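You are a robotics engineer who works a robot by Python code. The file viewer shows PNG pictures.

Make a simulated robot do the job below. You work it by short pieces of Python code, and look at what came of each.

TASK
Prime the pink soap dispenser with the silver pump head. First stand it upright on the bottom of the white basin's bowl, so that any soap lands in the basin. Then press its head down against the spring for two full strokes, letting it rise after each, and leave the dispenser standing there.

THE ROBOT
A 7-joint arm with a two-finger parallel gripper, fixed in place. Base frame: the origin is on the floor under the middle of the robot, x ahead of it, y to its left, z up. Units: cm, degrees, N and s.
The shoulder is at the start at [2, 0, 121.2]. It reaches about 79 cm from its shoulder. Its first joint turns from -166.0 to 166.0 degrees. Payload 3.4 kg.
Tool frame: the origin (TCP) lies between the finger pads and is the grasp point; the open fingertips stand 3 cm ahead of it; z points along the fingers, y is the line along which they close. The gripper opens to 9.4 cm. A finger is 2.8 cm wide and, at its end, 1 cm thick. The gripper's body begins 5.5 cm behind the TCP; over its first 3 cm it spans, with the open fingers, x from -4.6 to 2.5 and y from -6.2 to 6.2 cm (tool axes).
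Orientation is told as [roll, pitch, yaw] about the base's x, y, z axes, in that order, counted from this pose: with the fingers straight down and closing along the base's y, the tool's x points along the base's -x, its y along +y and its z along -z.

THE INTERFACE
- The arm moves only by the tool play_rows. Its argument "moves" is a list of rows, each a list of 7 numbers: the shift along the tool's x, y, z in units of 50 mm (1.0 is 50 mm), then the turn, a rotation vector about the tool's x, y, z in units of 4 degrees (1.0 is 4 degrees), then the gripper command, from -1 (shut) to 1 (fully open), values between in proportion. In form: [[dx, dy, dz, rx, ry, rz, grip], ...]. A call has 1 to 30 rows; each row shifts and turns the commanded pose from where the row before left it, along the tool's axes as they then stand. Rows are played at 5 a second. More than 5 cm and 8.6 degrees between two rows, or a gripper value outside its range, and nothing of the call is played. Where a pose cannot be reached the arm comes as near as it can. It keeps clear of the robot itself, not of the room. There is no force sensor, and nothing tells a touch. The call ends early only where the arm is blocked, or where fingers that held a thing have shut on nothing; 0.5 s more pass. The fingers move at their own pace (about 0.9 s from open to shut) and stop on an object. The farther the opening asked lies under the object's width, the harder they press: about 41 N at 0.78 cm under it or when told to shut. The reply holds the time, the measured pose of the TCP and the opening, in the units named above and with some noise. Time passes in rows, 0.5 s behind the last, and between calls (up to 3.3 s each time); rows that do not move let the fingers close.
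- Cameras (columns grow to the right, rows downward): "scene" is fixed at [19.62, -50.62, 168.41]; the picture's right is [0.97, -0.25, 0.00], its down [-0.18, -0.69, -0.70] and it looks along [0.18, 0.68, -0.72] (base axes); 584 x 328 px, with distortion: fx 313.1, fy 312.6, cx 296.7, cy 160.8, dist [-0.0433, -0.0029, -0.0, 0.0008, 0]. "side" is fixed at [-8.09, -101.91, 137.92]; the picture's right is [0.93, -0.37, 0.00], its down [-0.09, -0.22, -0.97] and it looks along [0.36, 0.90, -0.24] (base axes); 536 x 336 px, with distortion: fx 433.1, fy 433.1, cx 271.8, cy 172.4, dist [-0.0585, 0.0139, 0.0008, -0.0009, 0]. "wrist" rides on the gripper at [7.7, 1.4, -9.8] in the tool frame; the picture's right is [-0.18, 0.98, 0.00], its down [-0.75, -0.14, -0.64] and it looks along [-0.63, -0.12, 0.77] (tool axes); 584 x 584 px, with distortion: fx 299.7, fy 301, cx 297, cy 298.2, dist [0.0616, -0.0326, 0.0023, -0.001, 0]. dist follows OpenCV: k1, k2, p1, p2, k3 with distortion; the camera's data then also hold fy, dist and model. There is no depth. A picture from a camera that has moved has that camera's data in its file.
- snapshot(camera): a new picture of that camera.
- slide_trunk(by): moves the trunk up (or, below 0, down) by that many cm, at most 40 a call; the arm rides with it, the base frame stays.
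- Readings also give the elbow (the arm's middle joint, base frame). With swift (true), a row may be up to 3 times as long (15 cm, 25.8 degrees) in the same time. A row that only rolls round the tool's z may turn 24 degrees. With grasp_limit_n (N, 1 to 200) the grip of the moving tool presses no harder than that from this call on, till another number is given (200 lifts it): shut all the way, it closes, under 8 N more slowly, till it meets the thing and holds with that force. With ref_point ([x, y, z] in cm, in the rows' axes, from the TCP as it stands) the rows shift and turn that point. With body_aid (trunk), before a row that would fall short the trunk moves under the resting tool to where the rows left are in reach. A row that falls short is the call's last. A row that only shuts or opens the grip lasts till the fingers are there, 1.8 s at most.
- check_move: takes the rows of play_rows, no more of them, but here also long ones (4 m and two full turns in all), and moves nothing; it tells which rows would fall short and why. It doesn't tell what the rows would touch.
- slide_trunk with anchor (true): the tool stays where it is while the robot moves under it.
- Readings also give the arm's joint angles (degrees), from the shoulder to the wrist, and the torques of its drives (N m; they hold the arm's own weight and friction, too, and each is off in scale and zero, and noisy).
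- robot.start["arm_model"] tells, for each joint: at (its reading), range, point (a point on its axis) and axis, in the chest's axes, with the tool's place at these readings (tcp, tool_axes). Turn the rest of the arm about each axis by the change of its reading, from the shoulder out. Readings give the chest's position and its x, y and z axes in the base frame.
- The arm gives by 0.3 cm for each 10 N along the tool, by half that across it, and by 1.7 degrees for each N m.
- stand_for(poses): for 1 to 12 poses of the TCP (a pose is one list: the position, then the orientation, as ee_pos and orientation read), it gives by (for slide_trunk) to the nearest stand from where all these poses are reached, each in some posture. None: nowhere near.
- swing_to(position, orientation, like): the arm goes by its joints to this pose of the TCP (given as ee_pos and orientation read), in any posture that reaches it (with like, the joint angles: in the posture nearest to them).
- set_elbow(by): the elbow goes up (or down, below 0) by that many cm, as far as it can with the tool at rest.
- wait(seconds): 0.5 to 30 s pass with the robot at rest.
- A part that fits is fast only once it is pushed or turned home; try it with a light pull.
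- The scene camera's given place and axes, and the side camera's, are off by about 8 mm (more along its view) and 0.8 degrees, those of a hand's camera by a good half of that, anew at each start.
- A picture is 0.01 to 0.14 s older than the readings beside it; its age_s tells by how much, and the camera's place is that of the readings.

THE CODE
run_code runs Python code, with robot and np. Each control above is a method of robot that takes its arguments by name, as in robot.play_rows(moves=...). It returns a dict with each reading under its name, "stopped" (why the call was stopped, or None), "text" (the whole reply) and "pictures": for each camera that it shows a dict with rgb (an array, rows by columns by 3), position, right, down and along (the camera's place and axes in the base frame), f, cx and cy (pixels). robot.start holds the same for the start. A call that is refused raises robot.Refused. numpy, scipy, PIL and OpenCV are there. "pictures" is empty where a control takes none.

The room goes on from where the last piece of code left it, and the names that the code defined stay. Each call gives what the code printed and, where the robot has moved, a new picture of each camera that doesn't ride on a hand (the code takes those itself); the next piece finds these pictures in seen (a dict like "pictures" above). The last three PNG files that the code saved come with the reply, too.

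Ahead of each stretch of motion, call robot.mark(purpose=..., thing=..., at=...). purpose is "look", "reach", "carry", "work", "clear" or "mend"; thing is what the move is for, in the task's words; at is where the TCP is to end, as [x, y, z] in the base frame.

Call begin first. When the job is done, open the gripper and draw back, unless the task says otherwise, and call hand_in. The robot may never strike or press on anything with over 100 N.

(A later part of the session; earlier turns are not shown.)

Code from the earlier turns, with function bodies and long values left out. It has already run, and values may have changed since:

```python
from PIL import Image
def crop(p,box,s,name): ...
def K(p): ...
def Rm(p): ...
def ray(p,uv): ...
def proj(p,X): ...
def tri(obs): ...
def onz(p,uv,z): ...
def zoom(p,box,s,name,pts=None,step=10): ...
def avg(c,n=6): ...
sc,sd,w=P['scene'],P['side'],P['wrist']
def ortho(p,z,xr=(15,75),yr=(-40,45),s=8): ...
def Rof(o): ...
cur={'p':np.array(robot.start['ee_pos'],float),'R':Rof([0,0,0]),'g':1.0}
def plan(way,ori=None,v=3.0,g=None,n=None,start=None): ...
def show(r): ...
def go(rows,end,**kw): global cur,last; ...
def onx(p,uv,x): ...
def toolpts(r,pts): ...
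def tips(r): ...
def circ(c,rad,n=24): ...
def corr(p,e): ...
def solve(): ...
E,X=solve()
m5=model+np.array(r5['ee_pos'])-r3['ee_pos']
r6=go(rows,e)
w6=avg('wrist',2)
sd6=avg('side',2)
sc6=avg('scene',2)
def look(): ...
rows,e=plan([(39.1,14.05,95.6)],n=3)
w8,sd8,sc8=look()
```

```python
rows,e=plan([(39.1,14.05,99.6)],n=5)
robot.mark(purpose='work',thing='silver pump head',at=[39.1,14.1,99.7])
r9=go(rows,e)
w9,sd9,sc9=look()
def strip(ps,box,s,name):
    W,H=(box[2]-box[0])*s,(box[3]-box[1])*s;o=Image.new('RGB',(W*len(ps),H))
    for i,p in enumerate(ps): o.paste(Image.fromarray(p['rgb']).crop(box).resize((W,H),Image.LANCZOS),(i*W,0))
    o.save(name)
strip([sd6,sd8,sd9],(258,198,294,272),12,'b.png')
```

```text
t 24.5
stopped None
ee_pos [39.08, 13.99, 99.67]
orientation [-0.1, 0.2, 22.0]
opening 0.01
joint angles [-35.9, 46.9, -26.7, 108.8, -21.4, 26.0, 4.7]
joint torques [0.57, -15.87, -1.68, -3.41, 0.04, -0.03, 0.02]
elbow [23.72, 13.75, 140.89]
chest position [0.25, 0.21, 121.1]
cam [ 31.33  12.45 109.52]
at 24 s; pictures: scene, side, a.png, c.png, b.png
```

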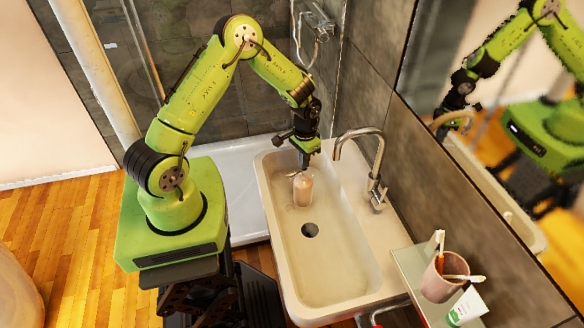

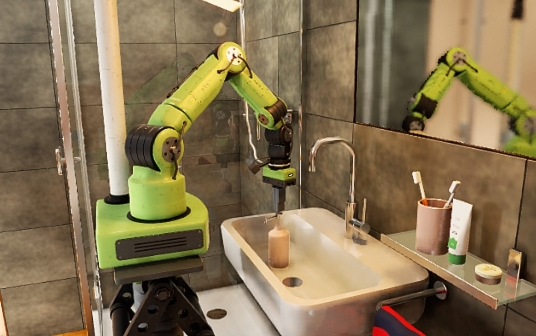

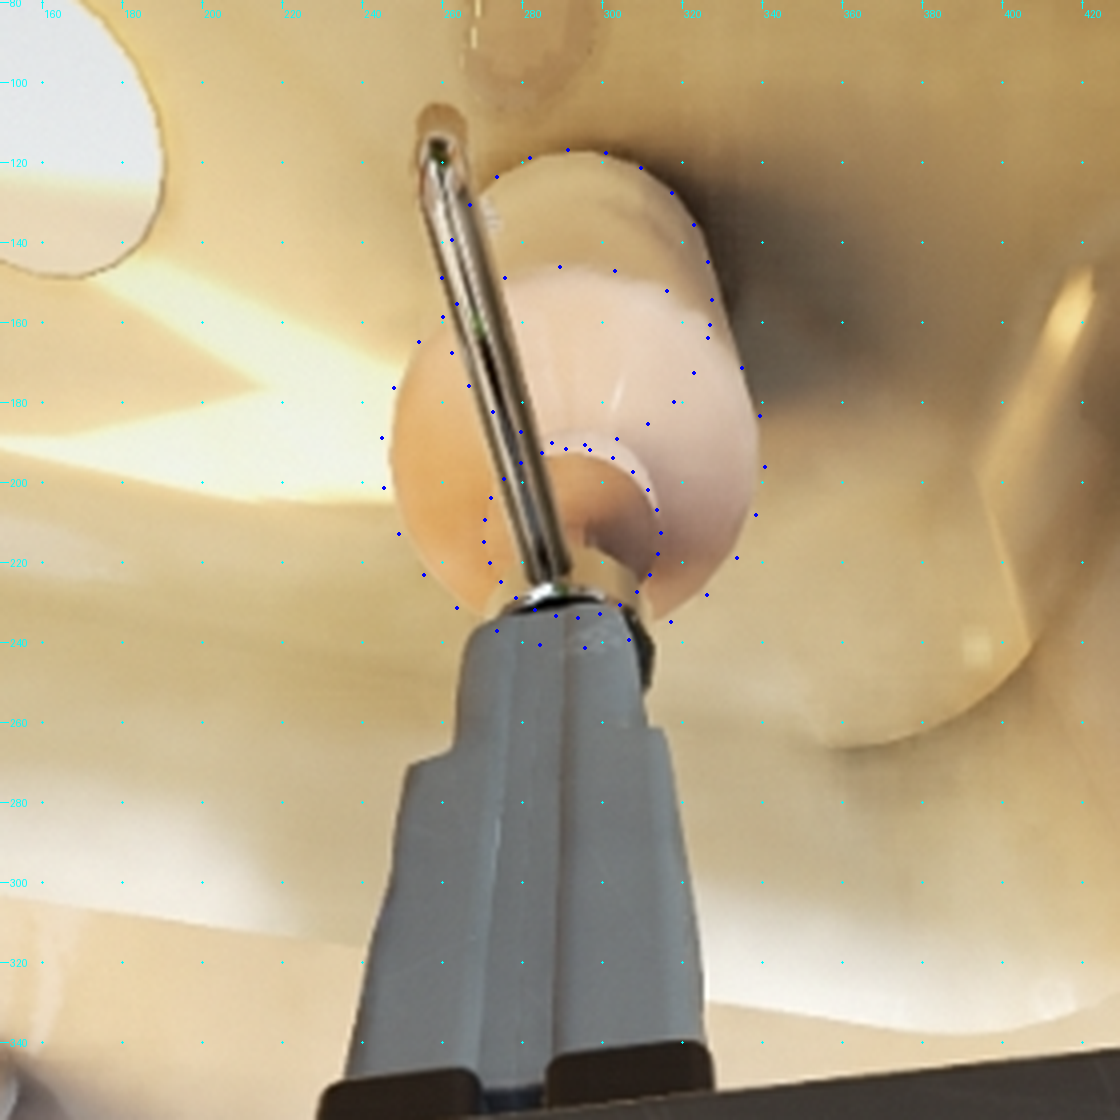

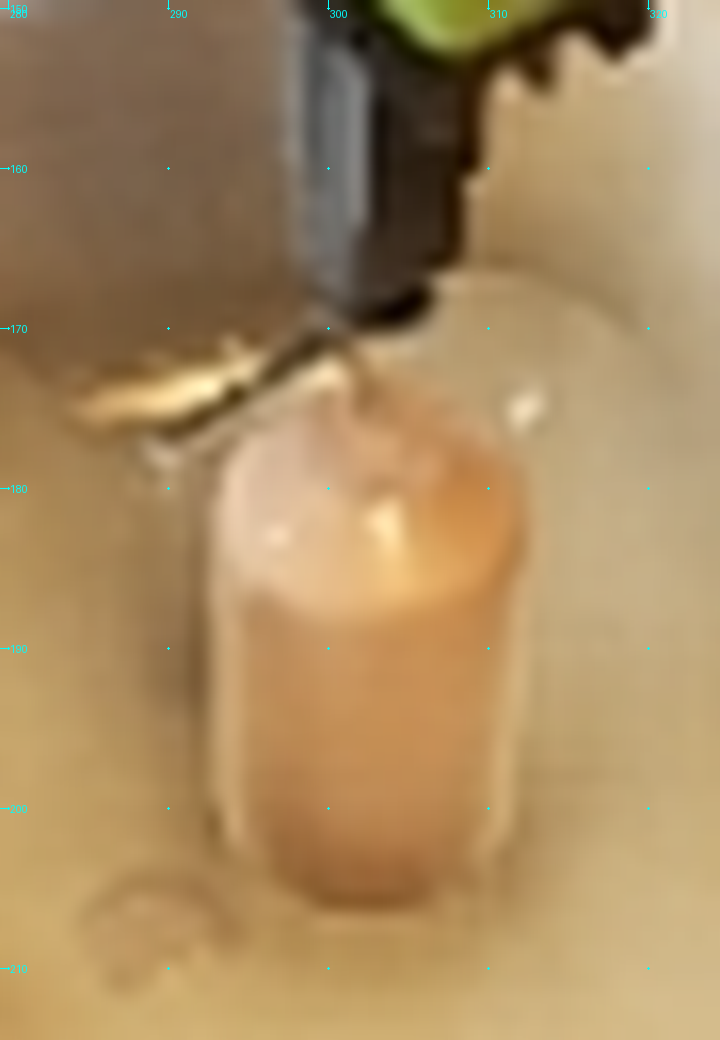

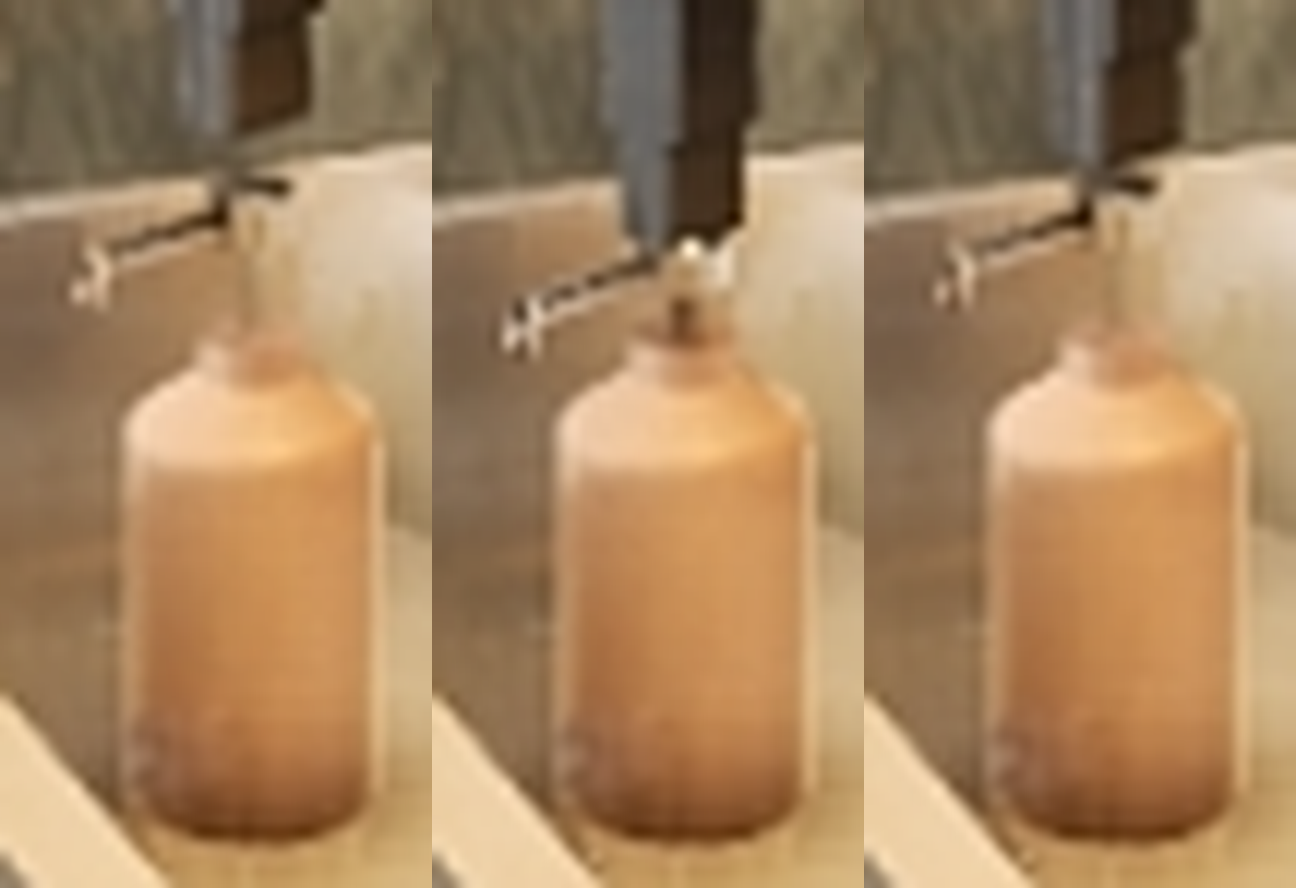

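```python
rows,e=plan([(39.1,14.05,96.1)],n=6)
robot.mark(purpose='work',thing='silver pump head',at=[39.05,14.15,97.5])
r10=go(rows,e)
w10,sd10,sc10=look()
strip([sd8,sd9,sd10],(258,198,294,272),12,'b.png')
strip([w8,w10],(220,60,360,280),4,'a.png')
```

```text
t 25.8
stopped None
ee_pos [39.07, 14.23, 97.68]
orientation [-0.1, -0.1, 21.9]
opening 0.01
joint angles [-36.3, 50.9, -27.3, 107.9, -22.7, 22.7, 5.6]
joint torques [1.24, -2.42, 0.89, 1.26, 0.27, -0.3, -0.01]
elbow [24.33, 14.41, 139.01]
chest position [-0.02, 0.12, 121.14]
cam [ 31.3   12.66 107.22]
at 27 s; pictures: scene, side, c.png, b.png, a.png
```

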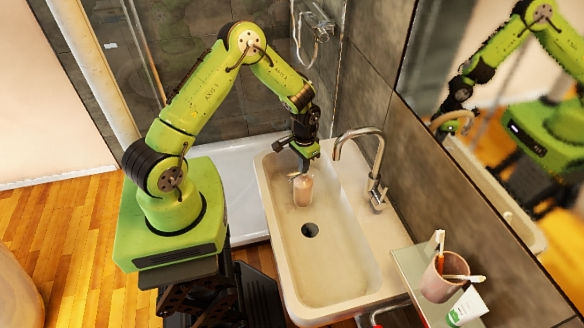

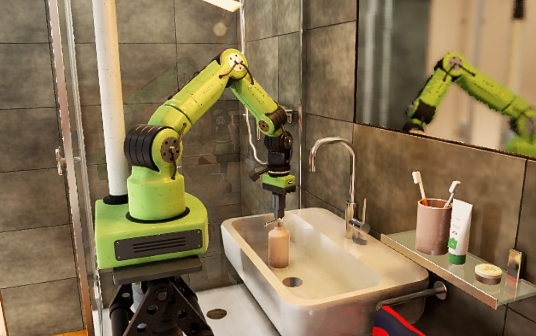

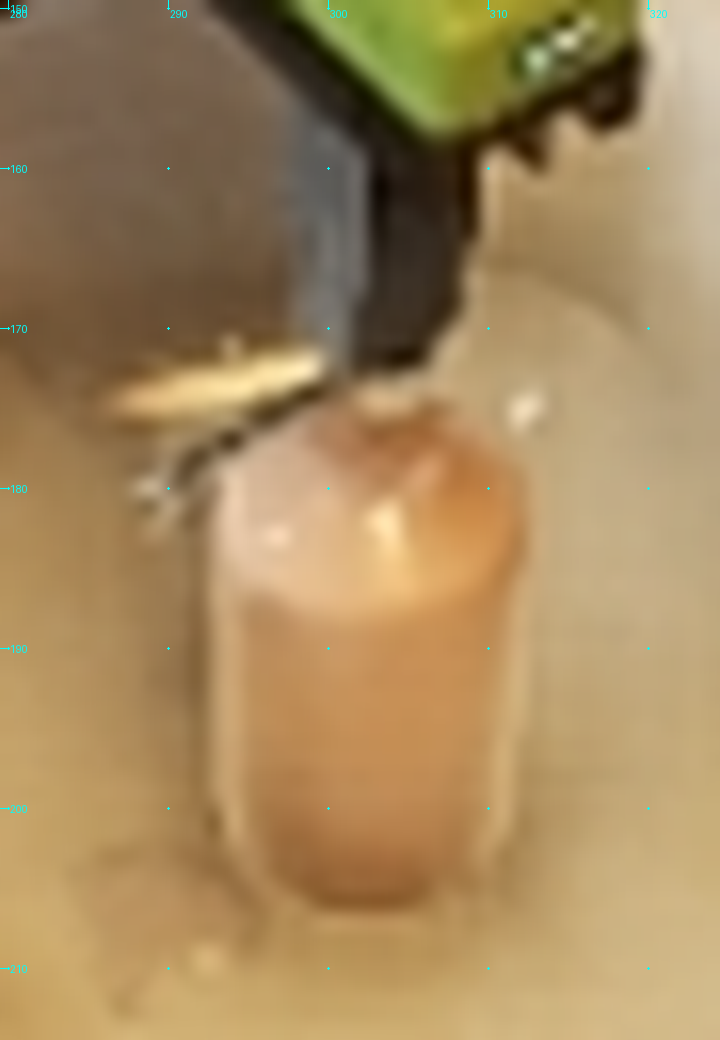

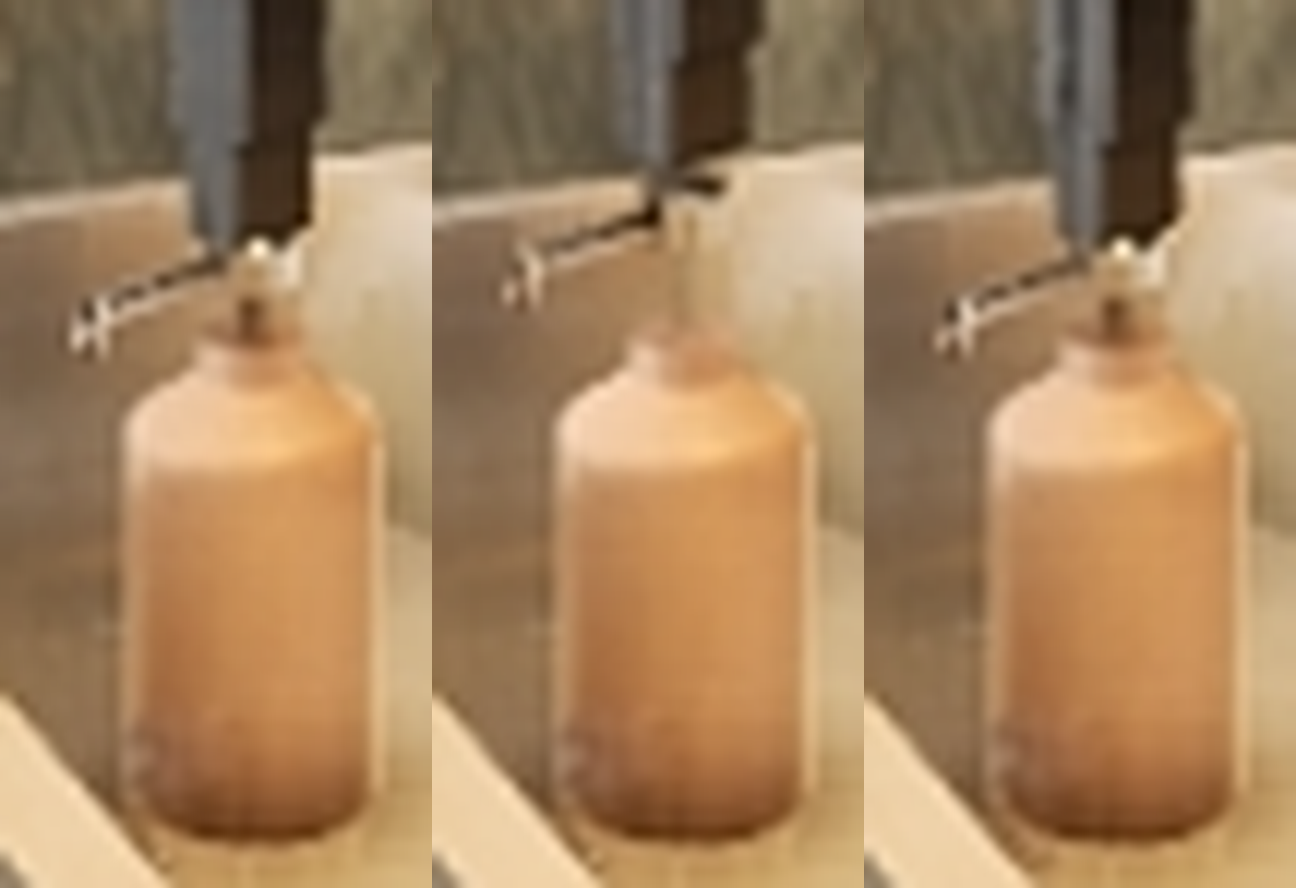

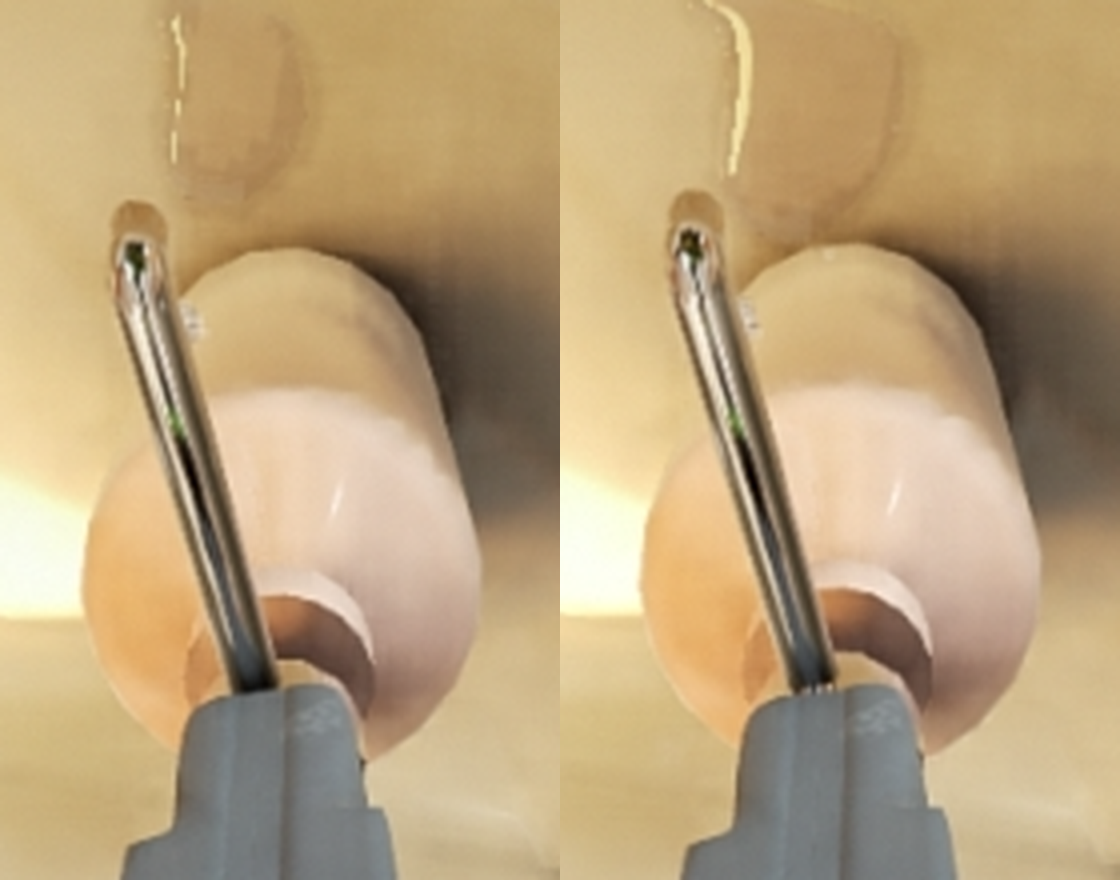

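```python
rows,e=plan([(39.1,14.05,101),(36,15,115)],n=12)
zs=cur['p'][2]-5*np.cumsum([r_[2] for r_ in rows])
for r_,z in zip(rows,zs): r_[6]=float(np.clip(-1+2*(z-101)/10,-1,1))
e['g']=1
print(zs.round(1),robot.check_move(moves=rows)['text'])
robot.mark(purpose='clear',thing='pink soap dispenser',at=[36,15,115])
r11=go(rows,e)
w11,sd11,sc11=avg('wrist',1),avg('side',2),avg('scene',2)
strip([sd6,sd10,sd11],(258,198,294,272),12,'b.png')
crop(w11,(0,0,584,584),2,'a.png')
strip([sd,sd11],(200,110,536,336),2,'c.png')
```

```text
[ 96.6  97.8  99.7 101.7 103.7 105.7 107.6 109.6 111.5 113.3 114.5 115. ] every row is in reach
t 29.6
stopped None
ee_pos [35.97, 15.06, 115.38]
orientation [-0.2, 0.2, 21.8]
opening 9.39
joint angles [-43.2, 23.8, -29.5, 107.9, -17.7, 49.7, 7.6]
joint torques [0.71, -12.47, -0.73, -5.2, 0.0, 0.08, 0.04]
elbow [14.71, 9.69, 149.51]
chest position [0.18, 0.13, 121.1]
at 30 s; pictures: scene, side, b.png, a.png, c.png
```

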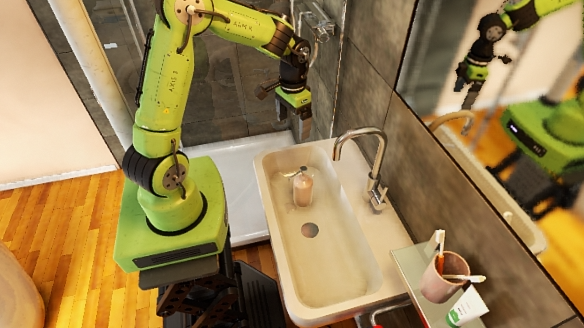

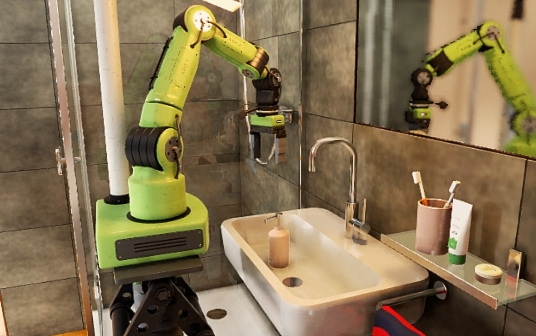

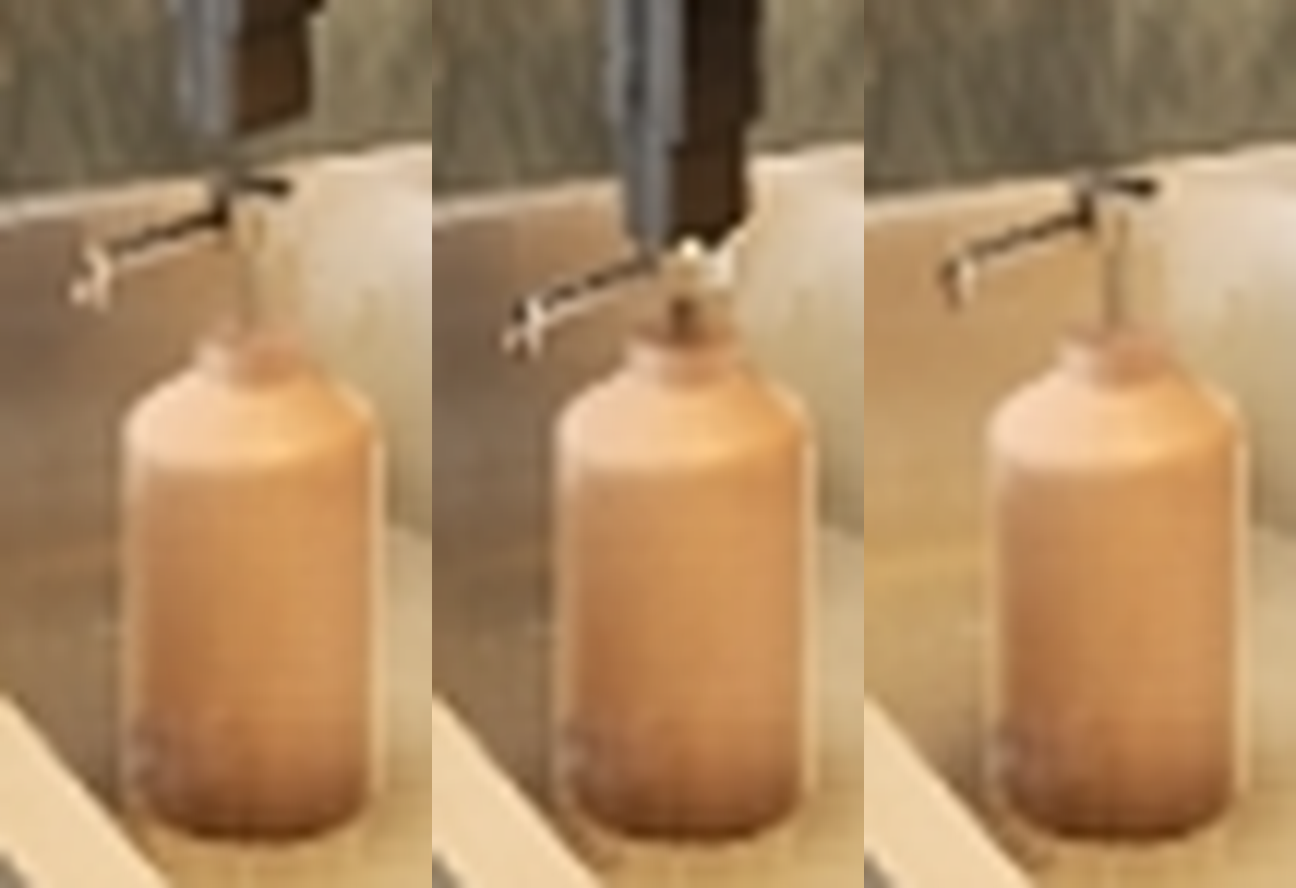

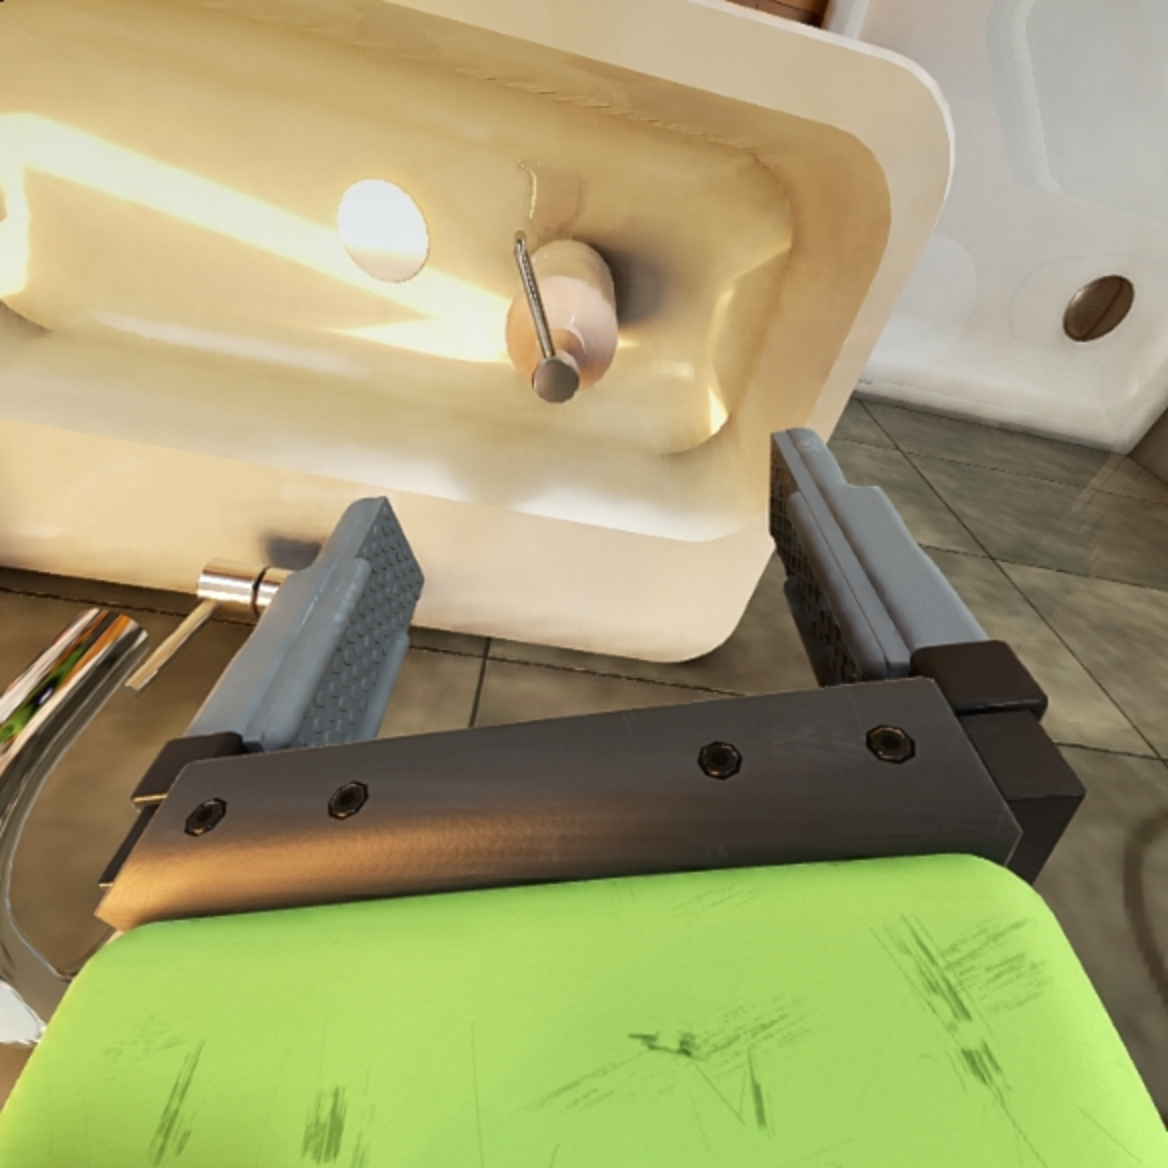

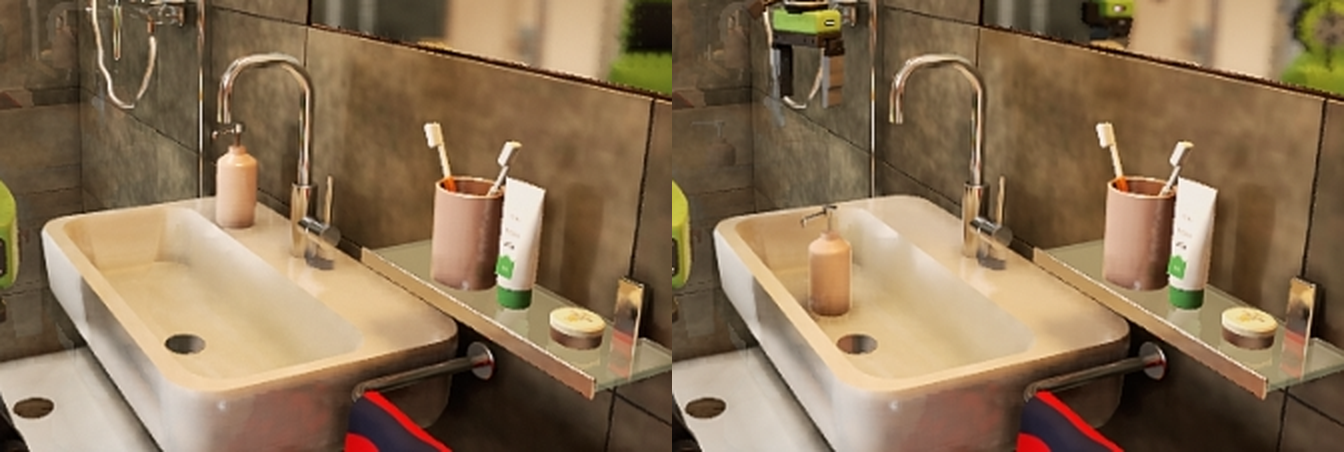

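Request:
hand_in()

```text
Handed in.
```

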